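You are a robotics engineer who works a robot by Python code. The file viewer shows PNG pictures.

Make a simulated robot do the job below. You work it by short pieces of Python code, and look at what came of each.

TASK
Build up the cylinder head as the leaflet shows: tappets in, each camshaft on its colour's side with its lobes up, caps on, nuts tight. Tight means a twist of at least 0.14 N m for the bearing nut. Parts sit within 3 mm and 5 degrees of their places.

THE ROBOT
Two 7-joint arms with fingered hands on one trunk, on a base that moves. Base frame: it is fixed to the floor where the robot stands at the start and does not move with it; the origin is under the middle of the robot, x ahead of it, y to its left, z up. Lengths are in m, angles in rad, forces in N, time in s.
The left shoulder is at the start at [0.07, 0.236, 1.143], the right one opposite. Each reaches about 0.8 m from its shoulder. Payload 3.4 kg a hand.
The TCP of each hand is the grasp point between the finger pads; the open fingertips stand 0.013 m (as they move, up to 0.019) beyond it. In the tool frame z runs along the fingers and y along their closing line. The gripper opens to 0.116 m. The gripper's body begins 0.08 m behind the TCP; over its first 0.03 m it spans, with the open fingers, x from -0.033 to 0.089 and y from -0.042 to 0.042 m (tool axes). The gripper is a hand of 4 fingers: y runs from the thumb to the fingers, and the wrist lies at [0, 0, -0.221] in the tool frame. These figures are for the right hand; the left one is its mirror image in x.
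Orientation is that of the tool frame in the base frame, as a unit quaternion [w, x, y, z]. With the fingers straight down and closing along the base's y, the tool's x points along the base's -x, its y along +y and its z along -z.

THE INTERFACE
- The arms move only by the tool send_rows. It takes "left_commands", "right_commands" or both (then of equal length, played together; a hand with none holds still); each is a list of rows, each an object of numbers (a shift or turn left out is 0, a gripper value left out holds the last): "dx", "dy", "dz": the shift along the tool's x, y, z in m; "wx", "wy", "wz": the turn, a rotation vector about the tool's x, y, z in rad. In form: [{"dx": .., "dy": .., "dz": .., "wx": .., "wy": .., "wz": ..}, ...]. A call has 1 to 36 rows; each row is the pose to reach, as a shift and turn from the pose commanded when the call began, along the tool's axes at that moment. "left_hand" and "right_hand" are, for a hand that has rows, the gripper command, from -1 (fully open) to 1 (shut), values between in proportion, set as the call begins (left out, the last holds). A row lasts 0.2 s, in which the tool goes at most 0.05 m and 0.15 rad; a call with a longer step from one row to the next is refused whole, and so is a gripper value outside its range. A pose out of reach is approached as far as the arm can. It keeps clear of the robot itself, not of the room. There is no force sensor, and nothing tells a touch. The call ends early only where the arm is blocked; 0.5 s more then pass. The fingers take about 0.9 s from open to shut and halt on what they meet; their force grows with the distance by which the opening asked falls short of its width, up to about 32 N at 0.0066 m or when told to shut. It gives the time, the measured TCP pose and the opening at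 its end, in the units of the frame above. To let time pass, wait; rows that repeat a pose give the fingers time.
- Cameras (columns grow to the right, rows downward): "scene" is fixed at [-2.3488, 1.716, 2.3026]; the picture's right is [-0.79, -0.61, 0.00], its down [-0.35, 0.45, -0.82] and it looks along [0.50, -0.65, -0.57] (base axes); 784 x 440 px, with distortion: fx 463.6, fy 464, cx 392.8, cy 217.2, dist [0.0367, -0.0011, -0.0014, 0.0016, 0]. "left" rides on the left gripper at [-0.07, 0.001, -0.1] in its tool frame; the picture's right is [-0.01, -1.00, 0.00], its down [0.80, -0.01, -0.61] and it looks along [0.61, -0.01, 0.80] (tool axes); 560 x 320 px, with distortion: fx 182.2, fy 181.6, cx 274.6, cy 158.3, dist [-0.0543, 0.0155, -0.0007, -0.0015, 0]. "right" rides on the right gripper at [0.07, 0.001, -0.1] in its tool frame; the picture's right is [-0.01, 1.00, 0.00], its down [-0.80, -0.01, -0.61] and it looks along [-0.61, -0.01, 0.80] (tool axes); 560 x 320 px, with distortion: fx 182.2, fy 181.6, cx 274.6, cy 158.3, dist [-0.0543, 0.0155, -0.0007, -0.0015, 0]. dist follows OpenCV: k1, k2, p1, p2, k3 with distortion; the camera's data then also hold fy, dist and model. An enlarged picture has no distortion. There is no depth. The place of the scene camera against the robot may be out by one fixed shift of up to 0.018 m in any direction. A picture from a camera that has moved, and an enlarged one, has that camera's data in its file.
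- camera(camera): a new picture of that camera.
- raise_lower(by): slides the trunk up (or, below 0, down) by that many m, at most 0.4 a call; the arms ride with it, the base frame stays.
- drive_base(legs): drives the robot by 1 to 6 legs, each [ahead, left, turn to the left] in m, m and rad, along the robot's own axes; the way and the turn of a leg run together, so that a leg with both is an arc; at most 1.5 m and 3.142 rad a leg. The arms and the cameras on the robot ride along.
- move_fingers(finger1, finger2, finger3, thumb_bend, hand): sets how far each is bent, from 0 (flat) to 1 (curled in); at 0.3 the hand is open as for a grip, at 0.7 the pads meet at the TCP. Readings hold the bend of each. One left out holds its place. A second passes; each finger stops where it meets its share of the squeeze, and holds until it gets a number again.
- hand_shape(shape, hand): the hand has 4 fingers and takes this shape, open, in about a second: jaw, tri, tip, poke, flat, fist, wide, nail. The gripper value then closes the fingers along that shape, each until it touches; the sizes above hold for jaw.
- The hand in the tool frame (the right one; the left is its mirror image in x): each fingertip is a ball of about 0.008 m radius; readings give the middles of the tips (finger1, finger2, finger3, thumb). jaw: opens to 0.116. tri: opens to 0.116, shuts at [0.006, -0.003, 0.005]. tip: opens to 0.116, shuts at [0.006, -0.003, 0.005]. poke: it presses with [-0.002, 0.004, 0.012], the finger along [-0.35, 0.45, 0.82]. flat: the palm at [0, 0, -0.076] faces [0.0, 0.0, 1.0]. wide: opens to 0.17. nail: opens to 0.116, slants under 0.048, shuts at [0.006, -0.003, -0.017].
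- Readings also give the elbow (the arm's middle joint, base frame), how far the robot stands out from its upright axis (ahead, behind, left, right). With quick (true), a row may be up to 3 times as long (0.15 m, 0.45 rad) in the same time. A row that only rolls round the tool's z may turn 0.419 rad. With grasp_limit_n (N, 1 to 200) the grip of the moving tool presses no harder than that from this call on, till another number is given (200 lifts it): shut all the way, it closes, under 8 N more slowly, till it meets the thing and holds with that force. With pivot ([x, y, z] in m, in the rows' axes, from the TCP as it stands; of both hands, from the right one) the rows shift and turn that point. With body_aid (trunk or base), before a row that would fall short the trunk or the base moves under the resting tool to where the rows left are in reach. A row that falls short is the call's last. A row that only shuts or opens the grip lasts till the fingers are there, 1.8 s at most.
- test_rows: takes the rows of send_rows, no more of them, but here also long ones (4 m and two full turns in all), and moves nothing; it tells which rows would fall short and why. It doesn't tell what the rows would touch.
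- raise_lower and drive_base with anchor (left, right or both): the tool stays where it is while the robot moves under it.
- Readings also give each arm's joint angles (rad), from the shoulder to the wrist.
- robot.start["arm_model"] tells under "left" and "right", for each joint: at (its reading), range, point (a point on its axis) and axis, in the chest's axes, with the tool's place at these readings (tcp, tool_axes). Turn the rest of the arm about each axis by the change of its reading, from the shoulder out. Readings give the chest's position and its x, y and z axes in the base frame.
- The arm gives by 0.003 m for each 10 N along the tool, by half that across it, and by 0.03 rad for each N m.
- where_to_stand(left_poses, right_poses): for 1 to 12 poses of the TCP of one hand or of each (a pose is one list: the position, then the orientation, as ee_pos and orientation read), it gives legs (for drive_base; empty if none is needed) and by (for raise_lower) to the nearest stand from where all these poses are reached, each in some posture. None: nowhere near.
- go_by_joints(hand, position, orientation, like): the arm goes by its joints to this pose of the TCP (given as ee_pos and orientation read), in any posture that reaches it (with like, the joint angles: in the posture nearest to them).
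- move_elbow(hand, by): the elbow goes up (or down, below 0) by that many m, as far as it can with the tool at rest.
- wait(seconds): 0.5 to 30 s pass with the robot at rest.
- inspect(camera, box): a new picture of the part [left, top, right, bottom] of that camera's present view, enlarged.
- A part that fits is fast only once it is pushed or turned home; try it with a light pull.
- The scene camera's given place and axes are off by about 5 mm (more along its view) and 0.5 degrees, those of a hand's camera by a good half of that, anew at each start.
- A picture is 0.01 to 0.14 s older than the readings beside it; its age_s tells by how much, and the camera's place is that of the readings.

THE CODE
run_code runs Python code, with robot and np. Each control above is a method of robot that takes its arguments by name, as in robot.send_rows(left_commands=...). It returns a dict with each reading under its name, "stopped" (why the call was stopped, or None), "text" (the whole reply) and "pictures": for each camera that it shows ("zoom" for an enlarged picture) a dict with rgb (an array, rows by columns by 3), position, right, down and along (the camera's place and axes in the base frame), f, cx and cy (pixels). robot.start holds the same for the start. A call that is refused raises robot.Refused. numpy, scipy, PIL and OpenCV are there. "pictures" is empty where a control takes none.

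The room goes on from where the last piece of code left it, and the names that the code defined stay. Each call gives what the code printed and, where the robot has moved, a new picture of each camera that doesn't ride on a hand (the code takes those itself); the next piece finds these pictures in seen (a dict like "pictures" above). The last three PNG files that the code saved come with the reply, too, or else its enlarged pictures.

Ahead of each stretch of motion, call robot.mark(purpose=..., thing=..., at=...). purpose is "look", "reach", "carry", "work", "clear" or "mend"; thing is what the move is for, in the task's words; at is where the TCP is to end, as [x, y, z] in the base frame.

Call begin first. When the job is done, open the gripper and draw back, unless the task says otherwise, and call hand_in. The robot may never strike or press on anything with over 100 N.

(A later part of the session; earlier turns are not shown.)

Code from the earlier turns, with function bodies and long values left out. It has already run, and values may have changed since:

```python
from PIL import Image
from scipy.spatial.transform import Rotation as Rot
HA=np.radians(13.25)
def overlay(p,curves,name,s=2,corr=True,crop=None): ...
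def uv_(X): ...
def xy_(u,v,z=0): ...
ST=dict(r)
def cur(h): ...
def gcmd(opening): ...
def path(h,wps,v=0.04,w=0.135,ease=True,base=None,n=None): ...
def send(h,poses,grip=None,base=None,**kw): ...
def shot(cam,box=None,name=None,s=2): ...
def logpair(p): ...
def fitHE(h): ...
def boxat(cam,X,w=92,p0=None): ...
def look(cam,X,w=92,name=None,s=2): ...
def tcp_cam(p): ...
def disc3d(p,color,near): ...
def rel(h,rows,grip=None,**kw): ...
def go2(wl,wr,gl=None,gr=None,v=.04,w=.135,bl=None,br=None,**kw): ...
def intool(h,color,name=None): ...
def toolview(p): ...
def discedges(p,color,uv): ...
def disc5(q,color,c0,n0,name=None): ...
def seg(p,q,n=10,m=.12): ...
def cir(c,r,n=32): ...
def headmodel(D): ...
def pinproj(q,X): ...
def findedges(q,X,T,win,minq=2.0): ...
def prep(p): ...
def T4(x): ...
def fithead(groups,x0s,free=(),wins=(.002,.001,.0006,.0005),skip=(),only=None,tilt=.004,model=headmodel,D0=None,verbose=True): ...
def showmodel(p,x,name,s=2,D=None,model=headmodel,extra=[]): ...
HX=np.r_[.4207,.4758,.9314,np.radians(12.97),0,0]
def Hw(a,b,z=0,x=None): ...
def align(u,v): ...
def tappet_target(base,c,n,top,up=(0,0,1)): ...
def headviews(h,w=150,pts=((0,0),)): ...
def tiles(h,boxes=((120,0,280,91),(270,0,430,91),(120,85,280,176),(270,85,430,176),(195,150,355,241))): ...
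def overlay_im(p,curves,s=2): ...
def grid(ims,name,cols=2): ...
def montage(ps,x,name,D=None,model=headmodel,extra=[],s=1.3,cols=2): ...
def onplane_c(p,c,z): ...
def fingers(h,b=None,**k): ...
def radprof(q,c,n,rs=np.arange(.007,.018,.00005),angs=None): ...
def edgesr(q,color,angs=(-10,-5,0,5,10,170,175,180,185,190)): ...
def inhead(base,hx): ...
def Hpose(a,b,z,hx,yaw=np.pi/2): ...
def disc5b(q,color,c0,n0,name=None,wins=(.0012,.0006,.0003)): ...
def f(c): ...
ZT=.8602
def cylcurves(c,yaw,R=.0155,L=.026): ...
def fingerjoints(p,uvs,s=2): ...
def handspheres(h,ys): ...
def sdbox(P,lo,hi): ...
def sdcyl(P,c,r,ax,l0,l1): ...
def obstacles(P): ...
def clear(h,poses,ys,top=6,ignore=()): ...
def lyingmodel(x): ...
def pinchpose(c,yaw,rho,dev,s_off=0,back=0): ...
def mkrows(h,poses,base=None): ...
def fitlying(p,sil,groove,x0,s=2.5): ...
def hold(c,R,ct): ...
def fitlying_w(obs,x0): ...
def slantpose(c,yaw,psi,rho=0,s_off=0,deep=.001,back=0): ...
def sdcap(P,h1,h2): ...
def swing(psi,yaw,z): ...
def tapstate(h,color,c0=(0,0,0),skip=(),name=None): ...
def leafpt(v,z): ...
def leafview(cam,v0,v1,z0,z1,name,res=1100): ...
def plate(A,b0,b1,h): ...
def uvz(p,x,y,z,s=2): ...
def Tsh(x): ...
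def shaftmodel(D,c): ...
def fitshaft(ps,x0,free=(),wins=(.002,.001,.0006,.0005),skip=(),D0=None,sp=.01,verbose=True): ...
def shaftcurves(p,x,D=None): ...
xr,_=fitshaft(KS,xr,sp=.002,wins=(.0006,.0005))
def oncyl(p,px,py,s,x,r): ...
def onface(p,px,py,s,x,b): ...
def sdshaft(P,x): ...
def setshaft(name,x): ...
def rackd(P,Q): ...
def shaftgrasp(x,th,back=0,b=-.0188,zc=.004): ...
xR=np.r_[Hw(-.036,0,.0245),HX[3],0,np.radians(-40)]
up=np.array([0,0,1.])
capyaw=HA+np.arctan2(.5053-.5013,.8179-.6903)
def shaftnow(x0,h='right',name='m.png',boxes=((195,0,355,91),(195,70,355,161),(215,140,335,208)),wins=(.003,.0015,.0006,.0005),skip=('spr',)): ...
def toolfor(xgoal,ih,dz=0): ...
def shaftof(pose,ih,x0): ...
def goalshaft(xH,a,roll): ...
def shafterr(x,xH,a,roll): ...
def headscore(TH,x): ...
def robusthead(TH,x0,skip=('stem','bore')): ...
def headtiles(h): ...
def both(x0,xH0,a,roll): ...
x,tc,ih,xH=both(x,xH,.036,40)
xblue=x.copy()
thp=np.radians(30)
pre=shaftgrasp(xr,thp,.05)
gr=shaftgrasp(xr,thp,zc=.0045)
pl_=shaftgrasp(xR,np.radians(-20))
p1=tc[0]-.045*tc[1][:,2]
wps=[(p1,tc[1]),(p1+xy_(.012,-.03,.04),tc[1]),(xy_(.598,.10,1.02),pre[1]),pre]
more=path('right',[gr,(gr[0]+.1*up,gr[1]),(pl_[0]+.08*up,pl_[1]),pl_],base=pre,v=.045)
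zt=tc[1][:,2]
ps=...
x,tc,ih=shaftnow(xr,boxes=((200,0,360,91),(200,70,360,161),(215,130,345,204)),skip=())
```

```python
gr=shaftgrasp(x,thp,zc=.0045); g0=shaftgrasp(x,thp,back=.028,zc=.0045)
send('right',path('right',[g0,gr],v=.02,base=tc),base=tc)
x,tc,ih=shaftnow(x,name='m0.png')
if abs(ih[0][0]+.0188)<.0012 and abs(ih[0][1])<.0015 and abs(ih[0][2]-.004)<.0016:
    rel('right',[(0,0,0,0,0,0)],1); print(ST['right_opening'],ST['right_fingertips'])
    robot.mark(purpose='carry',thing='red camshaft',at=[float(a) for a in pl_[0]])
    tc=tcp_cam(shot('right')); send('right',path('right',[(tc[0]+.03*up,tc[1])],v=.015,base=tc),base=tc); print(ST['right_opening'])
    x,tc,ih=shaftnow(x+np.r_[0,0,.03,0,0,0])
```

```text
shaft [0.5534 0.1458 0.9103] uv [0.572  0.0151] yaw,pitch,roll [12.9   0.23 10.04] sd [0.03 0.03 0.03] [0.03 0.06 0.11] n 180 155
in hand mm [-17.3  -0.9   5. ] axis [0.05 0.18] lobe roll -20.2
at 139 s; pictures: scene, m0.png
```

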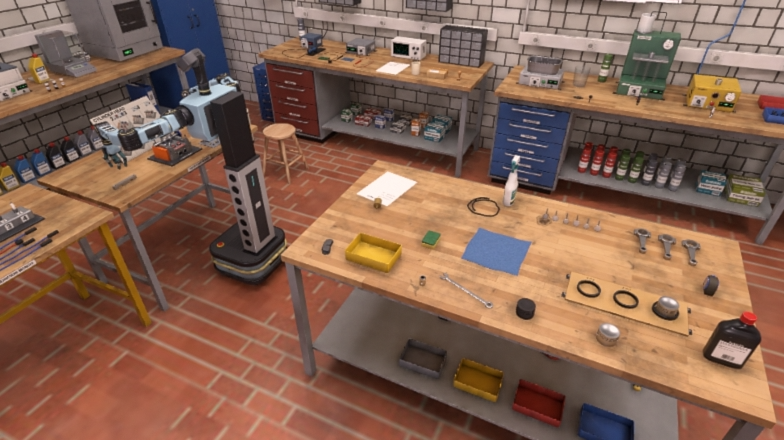

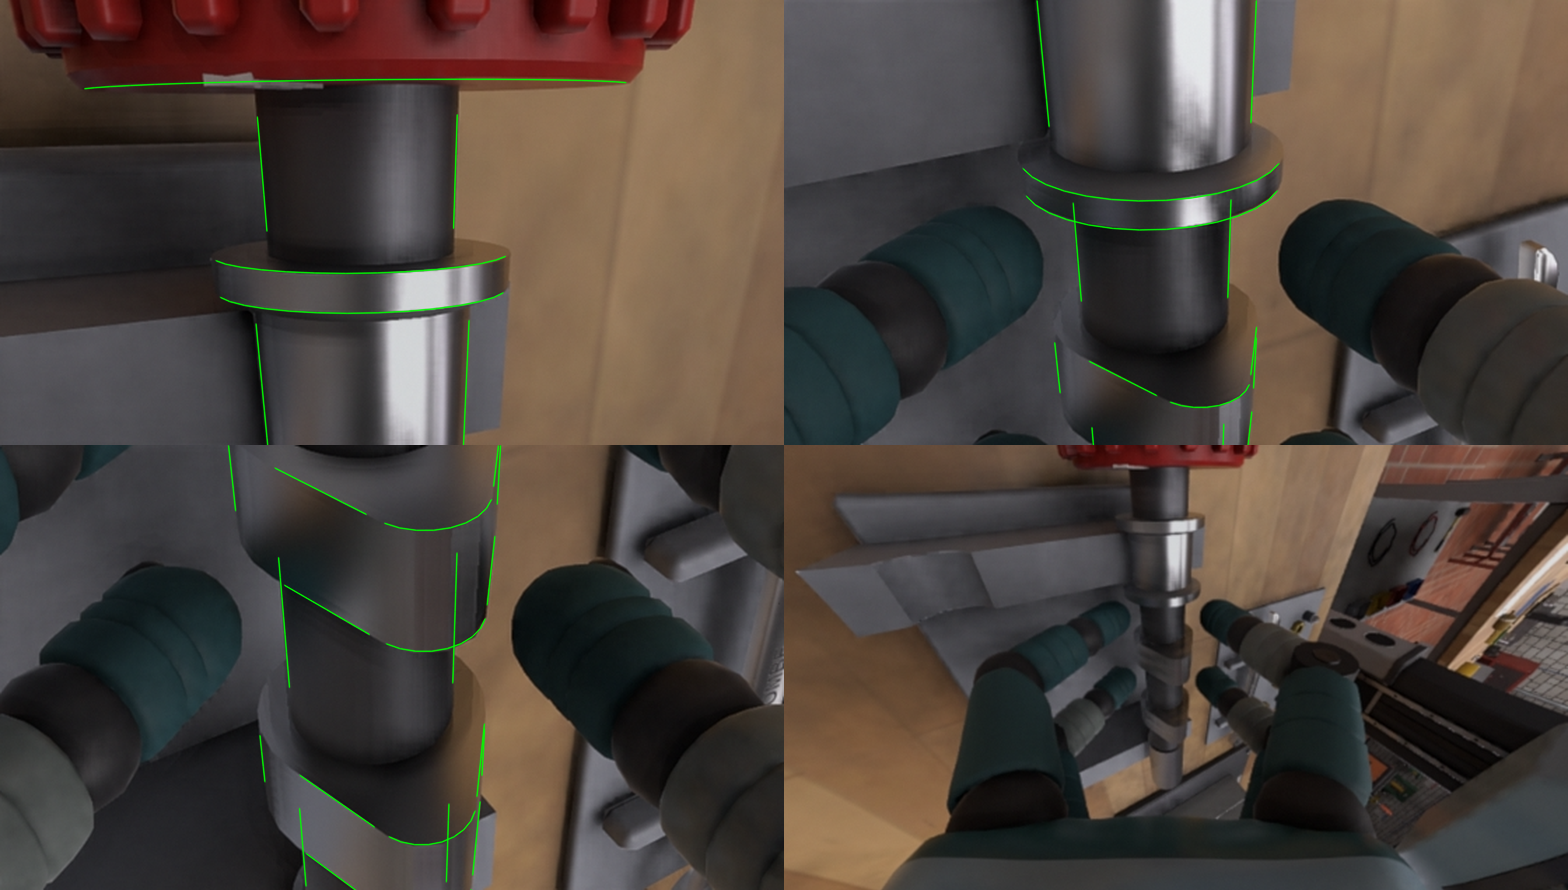

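```python
rel('right',[(.0014,-.0011,.0011,0,0,0)])
x,tc,ih=shaftnow(x,name='m0.png')
if abs(ih[0][0]+.0188)<.0012 and abs(ih[0][1])<.0015 and abs(ih[0][2]-.004)<.0016:
    rel('right',[(0,0,0,0,0,0)],1); print(ST['right_opening'],ST['right_fingertips'])
    robot.mark(purpose='carry',thing='red camshaft',at=[float(a) for a in pl_[0]])
    tc=tcp_cam(shot('right')); send('right',path('right',[(tc[0]+.03*up,tc[1])],v=.015,base=tc),base=tc); print(ST['right_opening'])
    x,tc,ih=shaftnow(x+np.r_[0,0,.03,0,0,0])
```

```text
shaft [0.552  0.1465 0.911 ] uv [0.5709 0.016 ] yaw,pitch,roll [12.87  0.33 10.02] sd [0.03 0.04 0.03] [0.03 0.06 0.11] n 179 148
in hand mm [-18.8  -0.5   3.5] axis [0.09 0.27] lobe roll -20.21
0.0182 [[0.0186, 0.0135, 0.0035], [-0.0189, 0.014, 0.0038], [-0.0188, -0.0145, 0.0045], [0.0183, -0.014, 0.0027]]
0.0182
shaft [0.5546 0.1448 0.9408] uv [0.573  0.0139] yaw,pitch,roll [12.46  0.04 10.16] sd [0.03 0.04 0.03] [0.04 0.06 0.11] n 173 141
in hand mm [-18.5  -0.1   3.6] axis [-0.27  0.36] lobe roll -20.02
at 142 s; pictures: scene, m0.png, m.png
```

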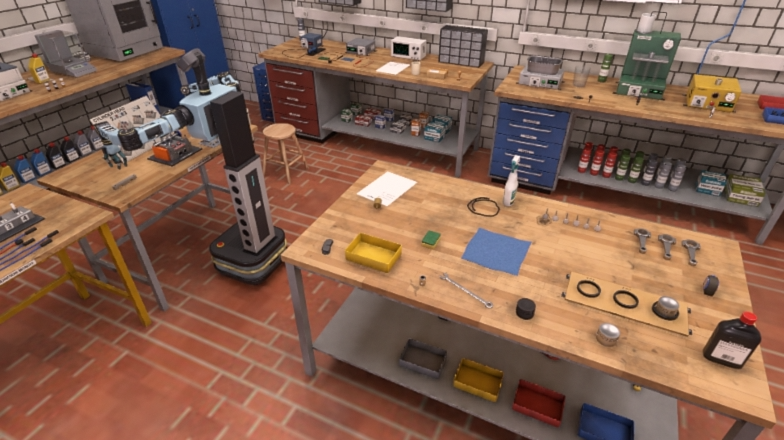

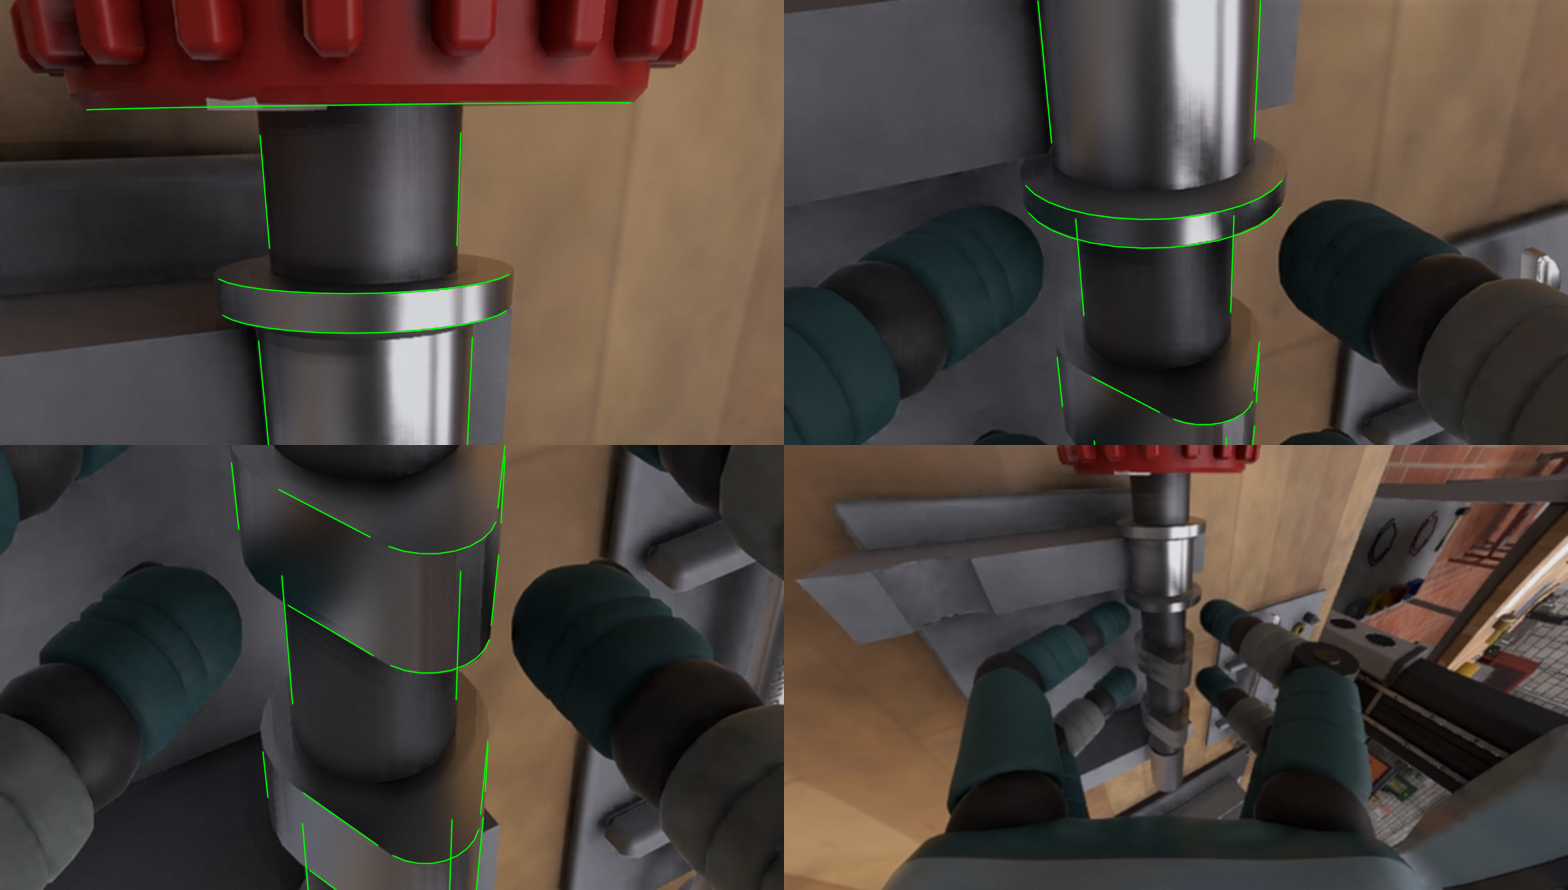

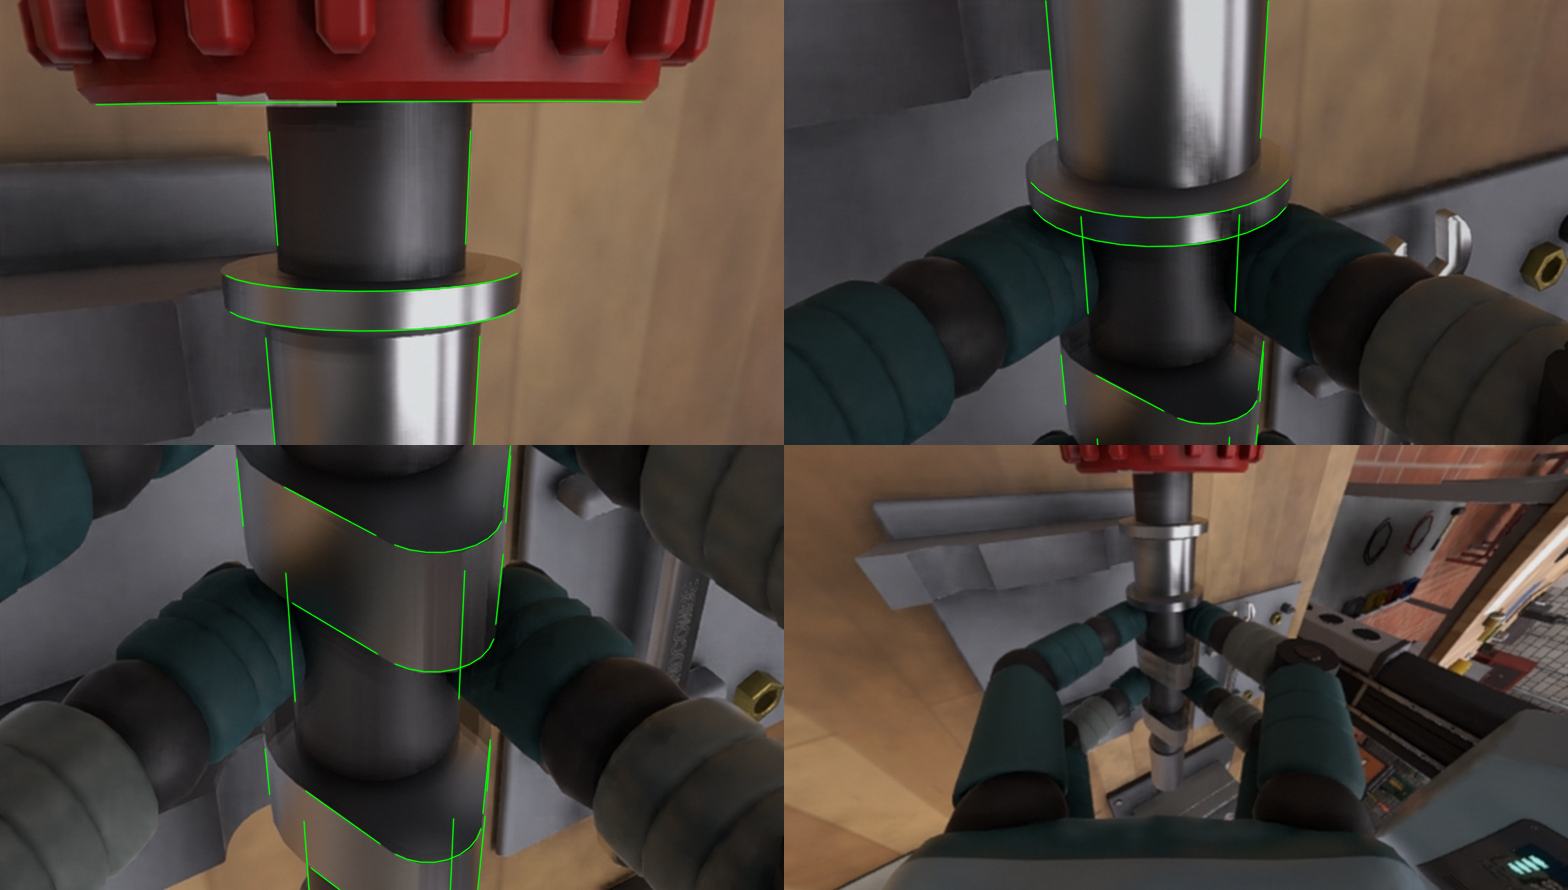

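```python
xR=np.r_[Hw(-.036,0,.0245),HX[3],0,np.radians(-40)]
hov=toolfor(xR,ih,.04)
def slerpR(A,B,k): return A@Rot.from_rotvec(k*Rot.from_matrix(A.T@B).as_rotvec()).as_matrix()
wps=[(np.r_[tc[0][:2],1.0]+xy_(-.01,.015),slerpR(tc[1],hov[1],.15)),(xy_(*(uv_(hov[0])[:2]+[.012,-.13]),1.045),hov[1]),(hov[0]+.035*up+xy_(0,-.012),hov[1]),hov]
ps=path('right',wps,v=.035,base=tc); print(len(ps))
clear('right',ps,[.014]*4,ignore=('red','redcore'))
for pz in ps:
    R,t=Tsh(shaftof(pz,ih,0)); S=np.array([[0,b,0,r] for b,r in[(b,.016) for b in np.linspace(-.08,.09,18)]]+[[.022*np.sin(a),-.095,.022*np.cos(a),.01] for a in np.linspace(0,6.28,12)])
    O=obstacles(S[:,:3]@R.T+t); m={k:(v-S[:,3]).min() for k,v in O.items() if k not in('red','redcore')}; k=min(m,key=m.get); print(k,round(m[k]*1000),end='; ')
rt=robot.test_rows(right_commands=mkrows('right',ps,tc))['text']; print(rt)
if rt.startswith('every'):
    send('right',ps,base=tc); print(ST['right_opening'],ST['right_joint angles'])
    tc=tcp_cam(shot('right')); x,tc,ih,xH=both(shaftof(tc,ih,0),HX,-.036,-40)
```

```text
14
clear mm: [('stud', 14.0, 'f1_0', 13), ('wallR', 29.0, 'f1_0', 13), ('rack', 37.1, 'th_0', 0), ('tappets', 40.6, 'f1_0', 13), ('body', 50.2, 'f1_0', 13), ('blue', 50.4, 'th_0', 13)]
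rack 26; rack 52; rack 66; rack 79; blue 64; blue 47; blue 46; stud 53; stud 49; stud 45; stud 42; stud 36; stud 16; stud 9; every row is in reach
right fingertips at the last pose, as now bent (base frame): [[0.377, 0.427, 0.991], [0.368, 0.464, 0.991], [0.395, 0.47, 1.001], [0.402, 0.433, 1.002]]
0.0179 [1.766, 0.182, -1.763, 2.098, -1.819, 1.459, 1.946]
shaft [0.3805 0.4679 0.9943] uv [0.4776 0.3683] yaw,pitch,roll [ 13.52  -0.06 -39.86] sd [0.02 0.04 0.03] [0.03 0.06 0.11] n 171 148
in hand mm [-18.7   0.2   4.2] axis [0.05 0.12] lobe roll -19.76
head [0.4208 0.4751 0.9302] [13.02  0.19  0.11] scores [247, 247, 145, 123, 100]
vs seat: right journal [-4.6  2.4 39.7] left [-5.6  2.4 39.2] roll err 0.03
at 146 s; pictures: scene, m.png, h.png
```

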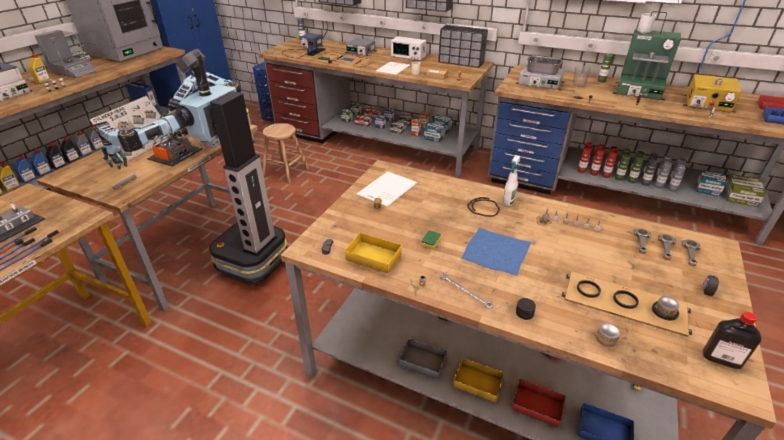

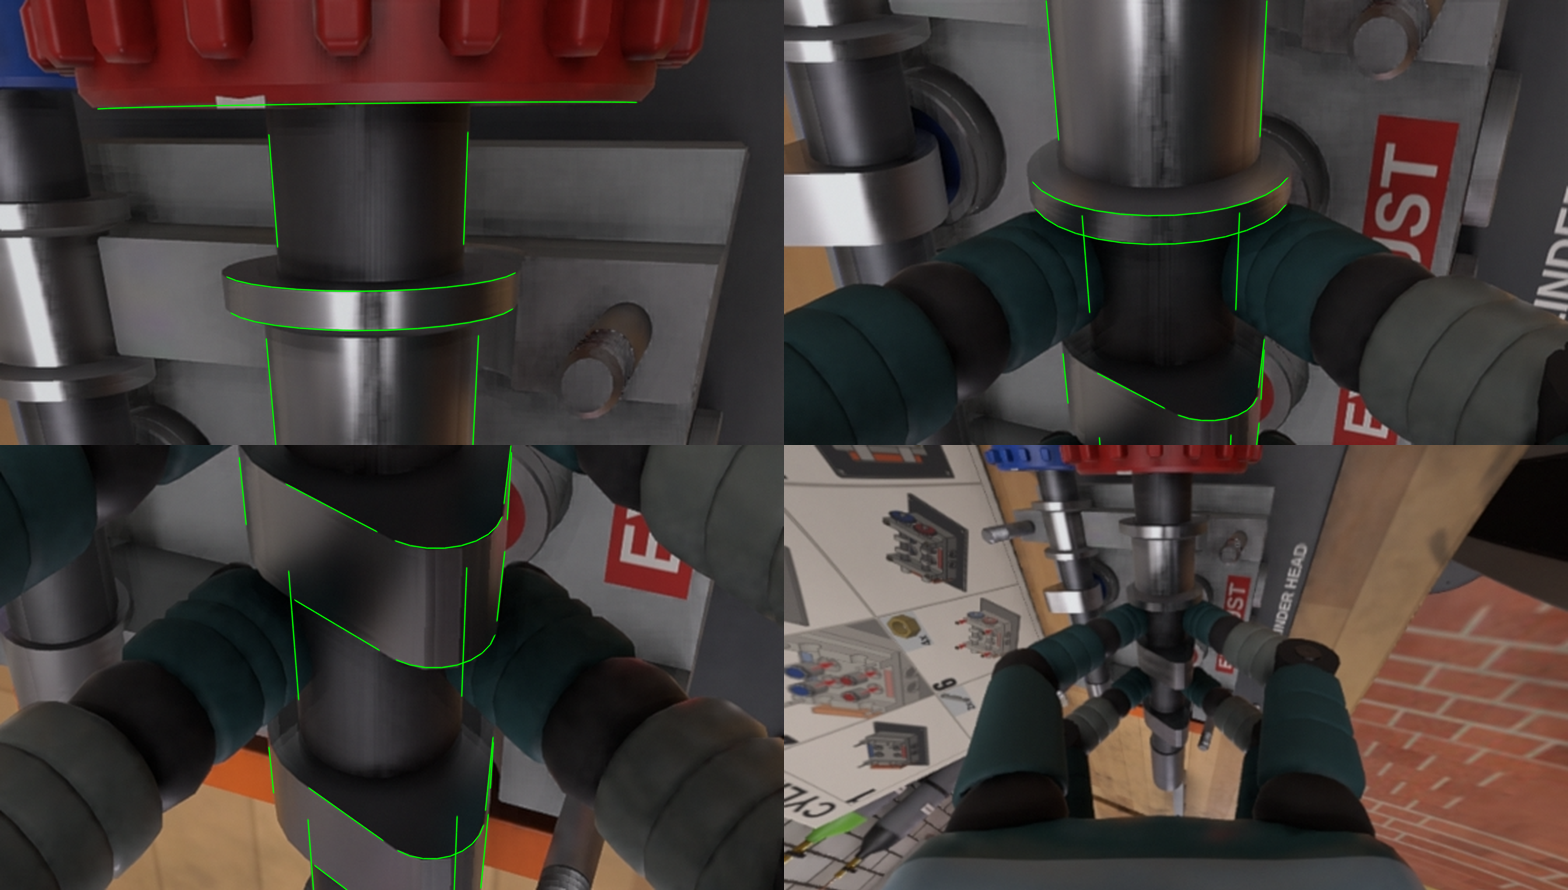

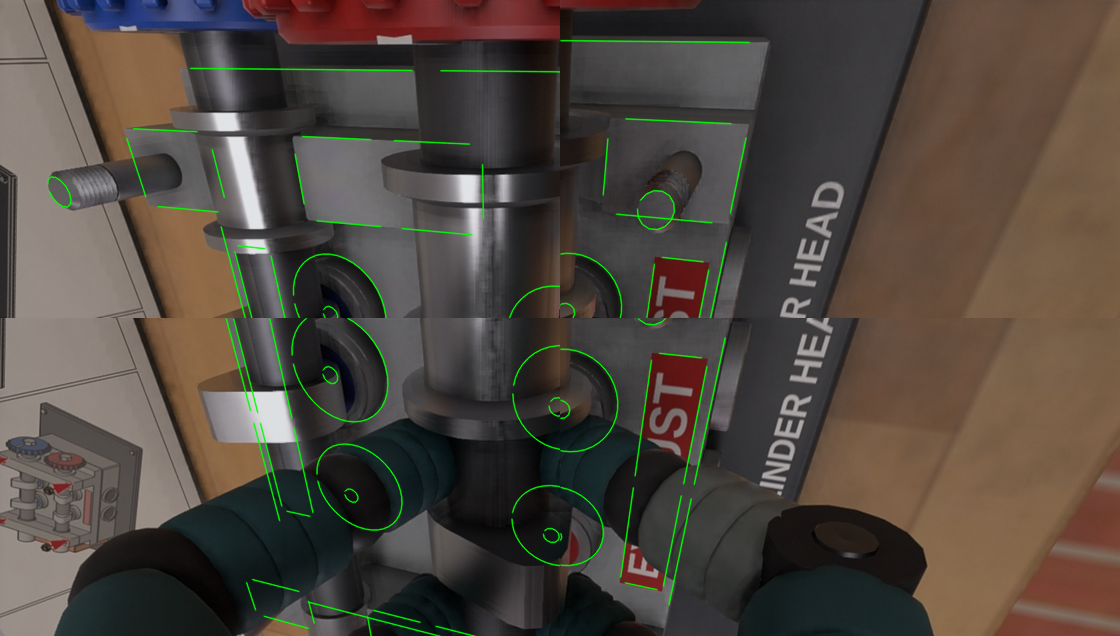

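```python
g=goalshaft(xH,-.036,-40)
ps=[toolfor(g,ih,.034),toolfor(g,ih,.024),toolfor(g,ih,.014),toolfor(g,ih,.009)]; send('right',ps,base=tc)
x,tc,ih,xH=both(g+np.r_[0,0,.009,0,0,0],xH,-.036,-40)
```

```text
shaft [0.3861 0.4661 0.9655] uv [0.4827 0.3652] yaw,pitch,roll [ 13.1    0.71 -39.74] sd [0.02 0.04 0.03] [0.03 0.06 0.11] n 163 135
in hand mm [-18.8   0.2   4.3] axis [0.03 0.08] lobe roll -19.78
head [0.4196 0.474  0.9316] [12.96  0.26  0.24] scores [209, 209, 209, 123, 99]
vs seat: right journal [ 1.6 -0.1  8.7] left [ 1.3 -0.1  9.7] roll err 0.02
at 147 s; pictures: scene, m.png, h.png
```

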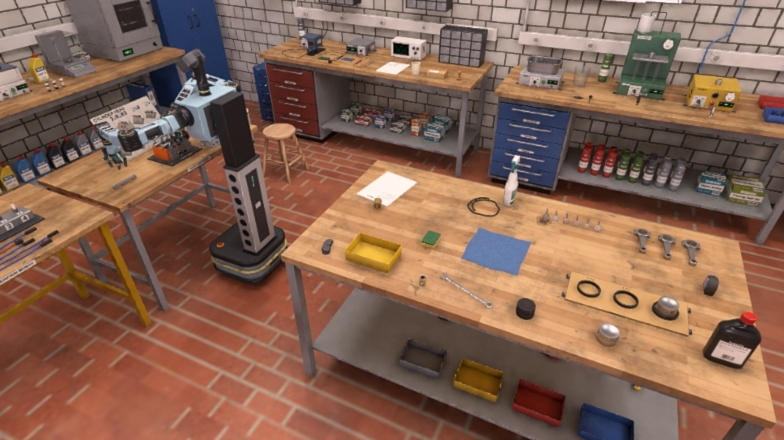

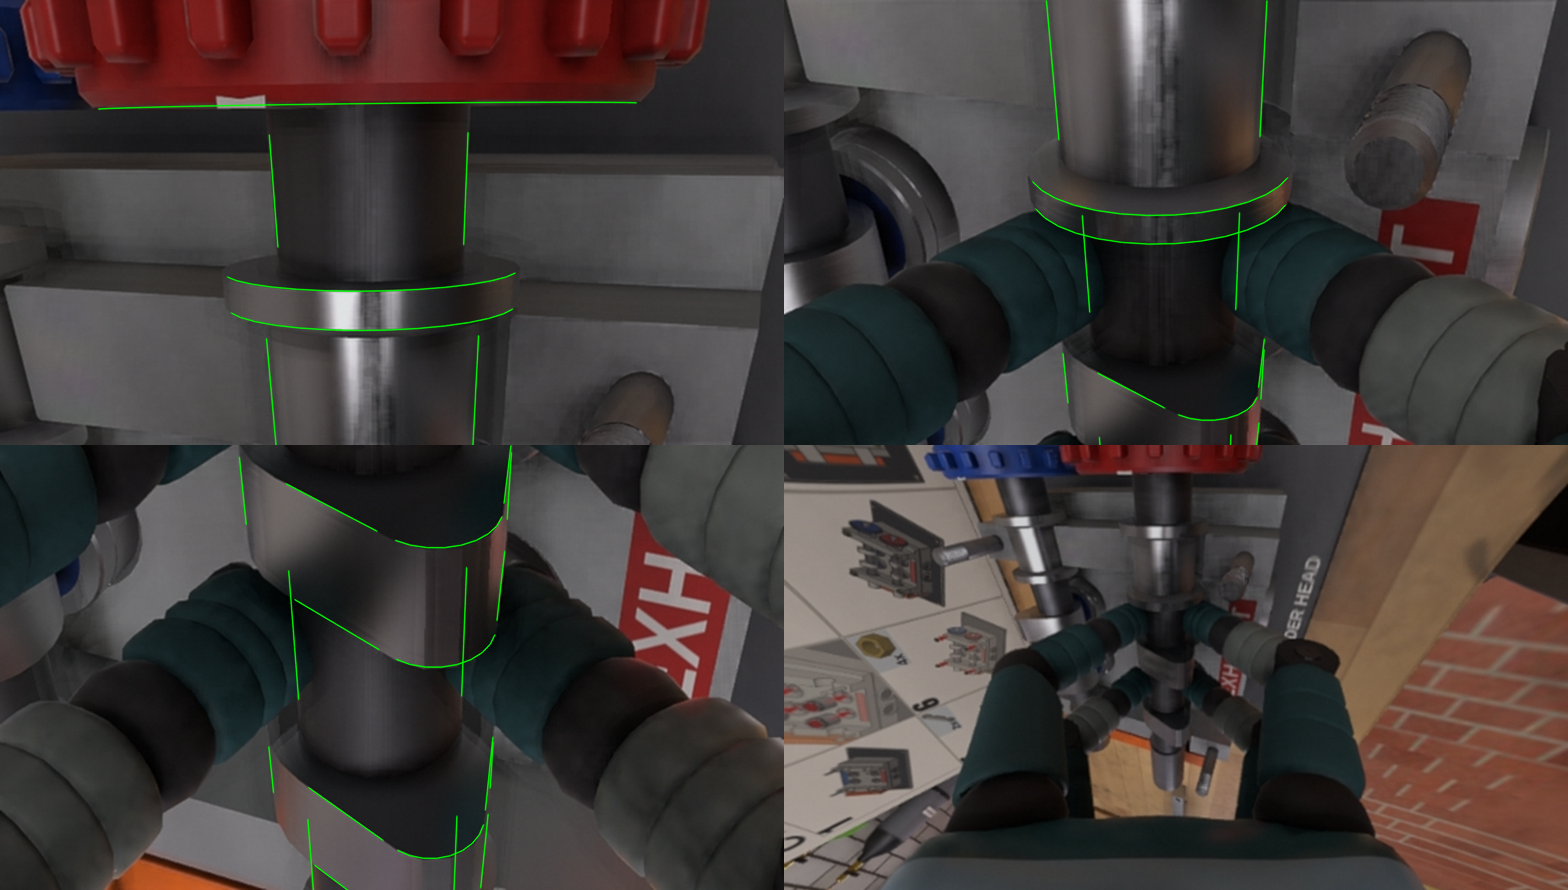

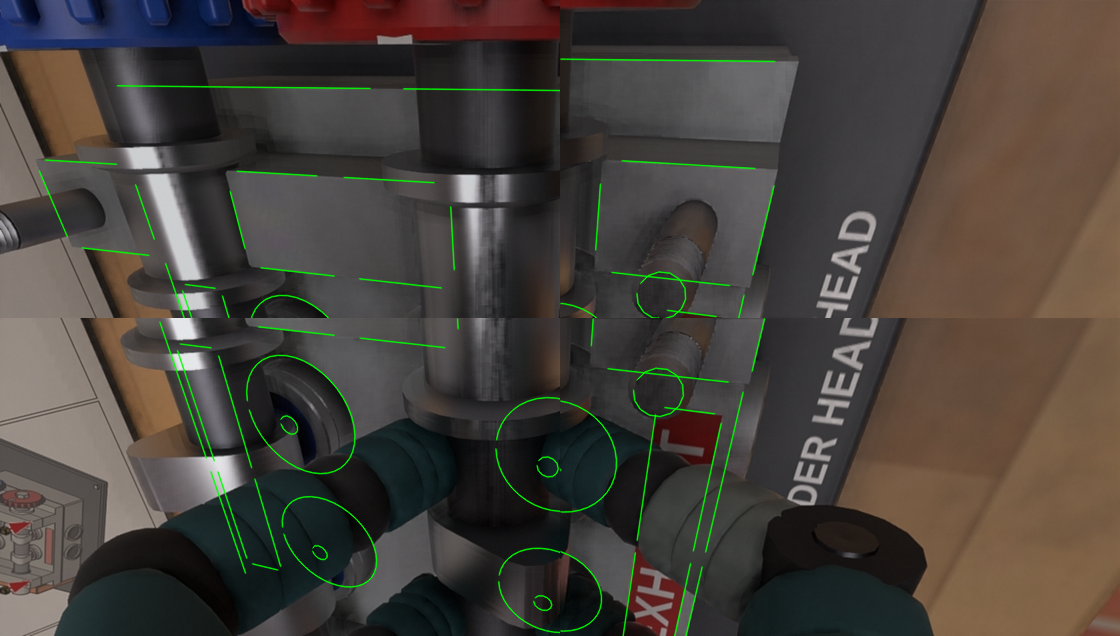

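```python
g=goalshaft(xH,-.036,-40)
ps=[toolfor(g,ih,.005),toolfor(g,ih,.0015),toolfor(g,ih,-.0005)]; send('right',ps,base=tc)
x,tc,ih,xH=both(g,xH,-.036,-40)
if np.linalg.norm(x[:3]-goalshaft(xH,-.036,-40)[:3])<.001:
    robot.mark(purpose='clear',thing='red camshaft',at=[float(a) for a in tc[0]-.07*tc[1][:,2]])
    rel('right',[(0,0,0,0,0,0)],gcmd(.032)); x,tc,ih,xH=both(x,xH,-.036,-40)
```

```text
shaft [0.3852 0.4664 0.9568] uv [0.4818 0.3657] yaw,pitch,roll [ 13.06   0.32 -40.24] sd [0.02 0.04 0.03] [0.03 0.06 0.13] n 158 131
in hand mm [-18.8   0.2   4.3] axis [-0.03  0.03] lobe roll -20.0
head [0.42   0.4751 0.9324] [12.97  0.2   0.03] scores [209, 209, 209, 128, 86]
vs seat: right journal [ 0.2 -0.6 -0.2] left [-0.  -0.6  0. ] roll err -0.27
shaft [0.3848 0.467  0.9553] uv [0.4816 0.3664] yaw,pitch,roll [ 13.04   0.33 -41.13] sd [0.02 0.04 0.04] [0.03 0.07 0.16] n 175 145
in hand mm [-18.9   0.1   3.5] axis [-0.06 -0.04] lobe roll -20.9
head [0.4198 0.4758 0.9309] [12.95  0.23  0.1 ] scores [229, 227, 227, 224, 138]
vs seat: right journal [-0.1 -0.6 -0.2] left [-0.3 -0.6  0. ] roll err -1.23
at 150 s; pictures: scene, m.png, h.png
```

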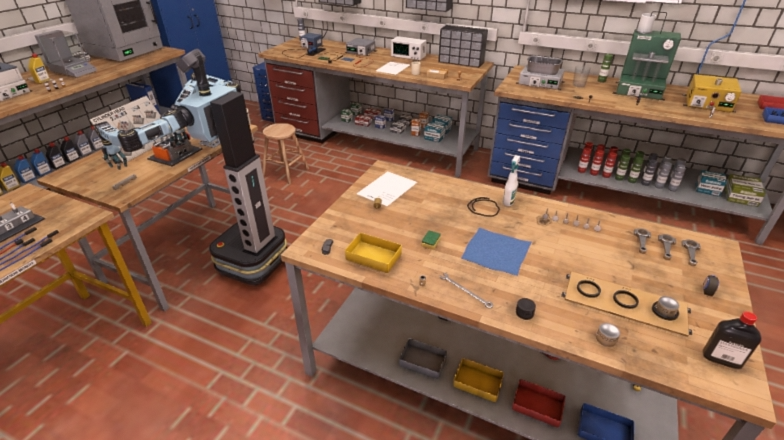

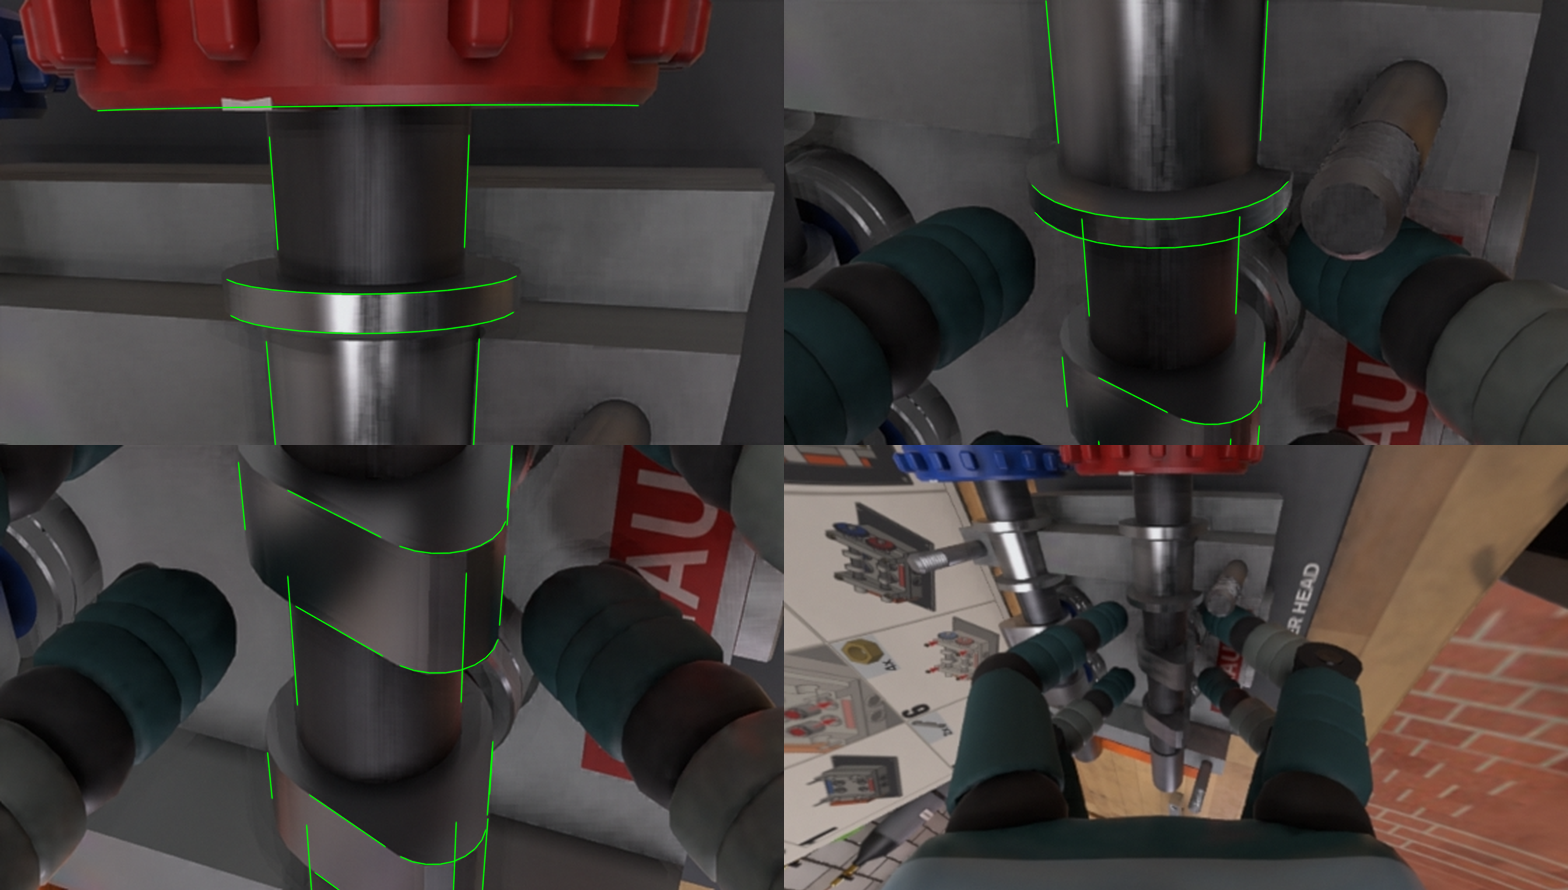

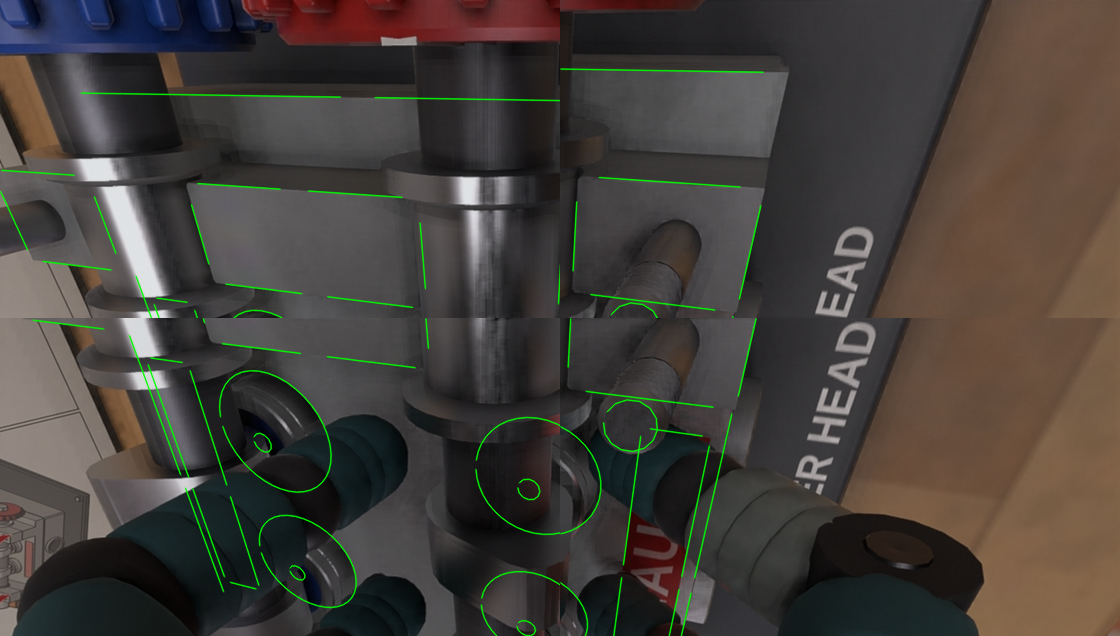

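```python
xred=x.copy(); setshaft('red',xred)
CD=dict(L=.075,W=.0083,H=.0215,hx=.064,hr=.0045)
def capmodel(D):
    M={};L,W,H=D['L'],D['W'],D['H']
    for s in(1,-1):
        M['side%d'%s]=seg((-L,s*W,H),(L,s*W,H),44,.02); M['end%d'%s]=seg((s*L,-W,H),(s*L,W,H),10); M['hole%d'%s]=cir((s*D['hx'],0,H),D['hr'],24)
    return M
def curves(x,model,D): R,t=T4(x); return [a[0]@R.T+t for a in model(D).values()]
CT=[shot('left',b) for b in((235,10,328,63),(235,50,328,103),(235,110,328,163))]
x0=np.r_[xy_(.5033,.7541,ZT),capyaw+np.pi/2]
xs,D=fithead([CT],[x0],model=capmodel,D0=CD,wins=(.004,.002,.001),tilt=.002)
xs,D=fithead([CT],xs,model=capmodel,D0=CD,free=('L','W','hr'),wins=(.001,.0006,.0005),tilt=.002); xcl=xs[0]
grid([overlay_im(p,curves(xcl,capmodel,D),1.4) for p in CT]+[np.array(Image.fromarray(look('scene',xcl[:3],w=36)['rgb']))],'m.png')
```

```text
pose [0.3153 0.8481 0.8717] yaw 104.68 tilt [0.01 6.84] sd mm [0.05 0.06 0.2 ]
edges 140 inliers 85 med px 0.32
pose [0.314  0.8509 0.8613] yaw 104.79 tilt [-0.   -0.02] sd mm [0.04 0.04 0.14]
edges 160 inliers 160 med px 0.07
{'L': np.float64(75.0), 'W': np.float64(9.04), 'hr': np.float64(5.51)}
at 150 s; pictures: m.png
```

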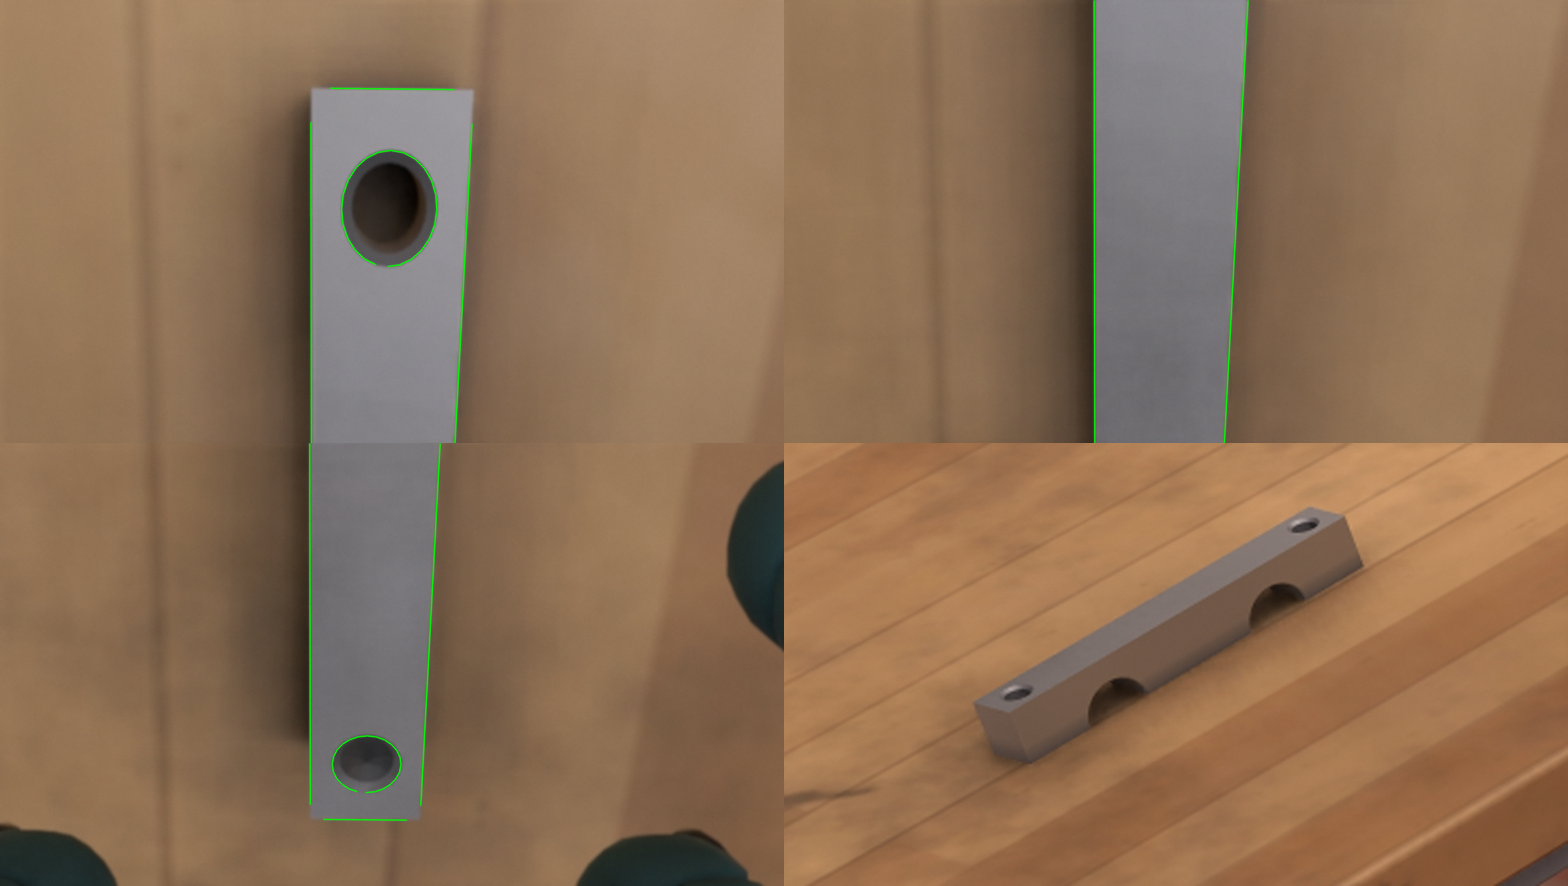

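```python
CD.update(W=.009,hr=.0055)
def capfull(D):
    M=capmodel(D); L,W,H=D['L'],D['W'],D['H']
    for s in(1,-1):
        for k,(a,b) in enumerate(((-L,-.049),(-.023,.023),(.049,L))): M['bot%d%d'%(s,k)]=seg((a,s*W,0),(b,s*W,0),8)
        M['bend%d'%s]=seg((s*L,-W,0),(s*L,W,0),8)
    return M
S1=look('scene',xcl[:3],w=36)
for H in(.022,):
    xs,D=fithead([[S1]],[np.r_[xcl[:3]+[.003,-.002,-.001],xcl[3]]],model=capfull,D0=dict(CD,H=H),wins=(.004,.002,.001),tilt=.002,only=('side','end','hole'))
    xs,D=fithead([[S1]],xs,model=capfull,D0=D,free=('H',),wins=(.002,.001),tilt=.002,only=('side','end','hole','bot1','bend1'))
overlay(S1,curves(xs[0],capfull,D),'c.png',1.5)
def capgrasp(xc,h,hb,back=0,flip=False):
    R,t=T4(xc); s=-1 if flip else 1; Rt=np.c_[s*R[:,0],-s*R[:,1],-R[:,2]]; return t+R[:,2]*(hb+.0045+back),Rt
gL=capgrasp(np.r_[xcl[:4]],'left',.014); print(np.round(gL[1],2),np.round(cur('left')[1],2))
yawR=HA+np.arctan2(-.146+.127,.555-.429); xcr=np.r_[xy_(.492,-.1365,ZT),yawR]
hR=capgrasp(xcr,'right',.017,.07); print(np.round(hR[1],2))
zt=tc[1][:,2]
psr=[(tc[0]-.012*zt,tc[1]),(tc[0]-.032*zt,tc[1])]; psr+=path('right',[(tc[0]-.055*zt,tc[1]),(tc[0]-.055*zt+xy_(0,-.04,.035),slerpR(tc[1],hR[1],.05)),(xy_(.48,-.04,1.02),slerpR(tc[1],hR[1],.85)),hR],v=.045,base=psr[-1])
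print(len(psr)); setshaft('red',xred); clear('right',psr,[.024]*4); print(robot.test_rows(right_commands=mkrows('right',psr,tc))['text'])
```

```text
pose [0.3213 0.848  0.8575] yaw 104.84 tilt [0.09 0.05] sd mm [5.44 1.79 2.88]
edges 142 inliers 142 med px 0.06
pose [0.3187 0.8488 0.8588] yaw 104.93 tilt [0.11 0.01] sd mm [4.82 1.58 2.62]
edges 174 inliers 174 med px 0.07
{'H': np.float64(22.06)}
[[-0.26  0.97 -0.  ]
 [ 0.97  0.26 -0.  ]
 [ 0.   -0.   -1.  ]] [[-0.26  0.97 -0.  ]
 [ 0.97  0.26 -0.  ]
 [-0.   -0.   -1.  ]]
[[ 1.    0.08 -0.  ]
 [ 0.08 -1.   -0.  ]
 [ 0.   -0.   -1.  ]]
17
clear mm: [('red', 6.0, 'f1_0', 0), ('wallR', 6.5, 'f1_0', 0), ('redcore', 8.1, 'f1_0', 0), ('stud', 11.2, 'f1_0', 0), ('tappets', 15.3, 'f1_0', 0), ('body', 17.3, 'f1_0', 0)]
every row is in reach
right fingertips at the last pose, as now bent (base frame): [[0.53, -0.044, 0.95], [0.492, -0.047, 0.95], [0.488, 0.001, 0.95], [0.525, 0.004, 0.95]]
at 150 s; pictures: scene, c.png
```

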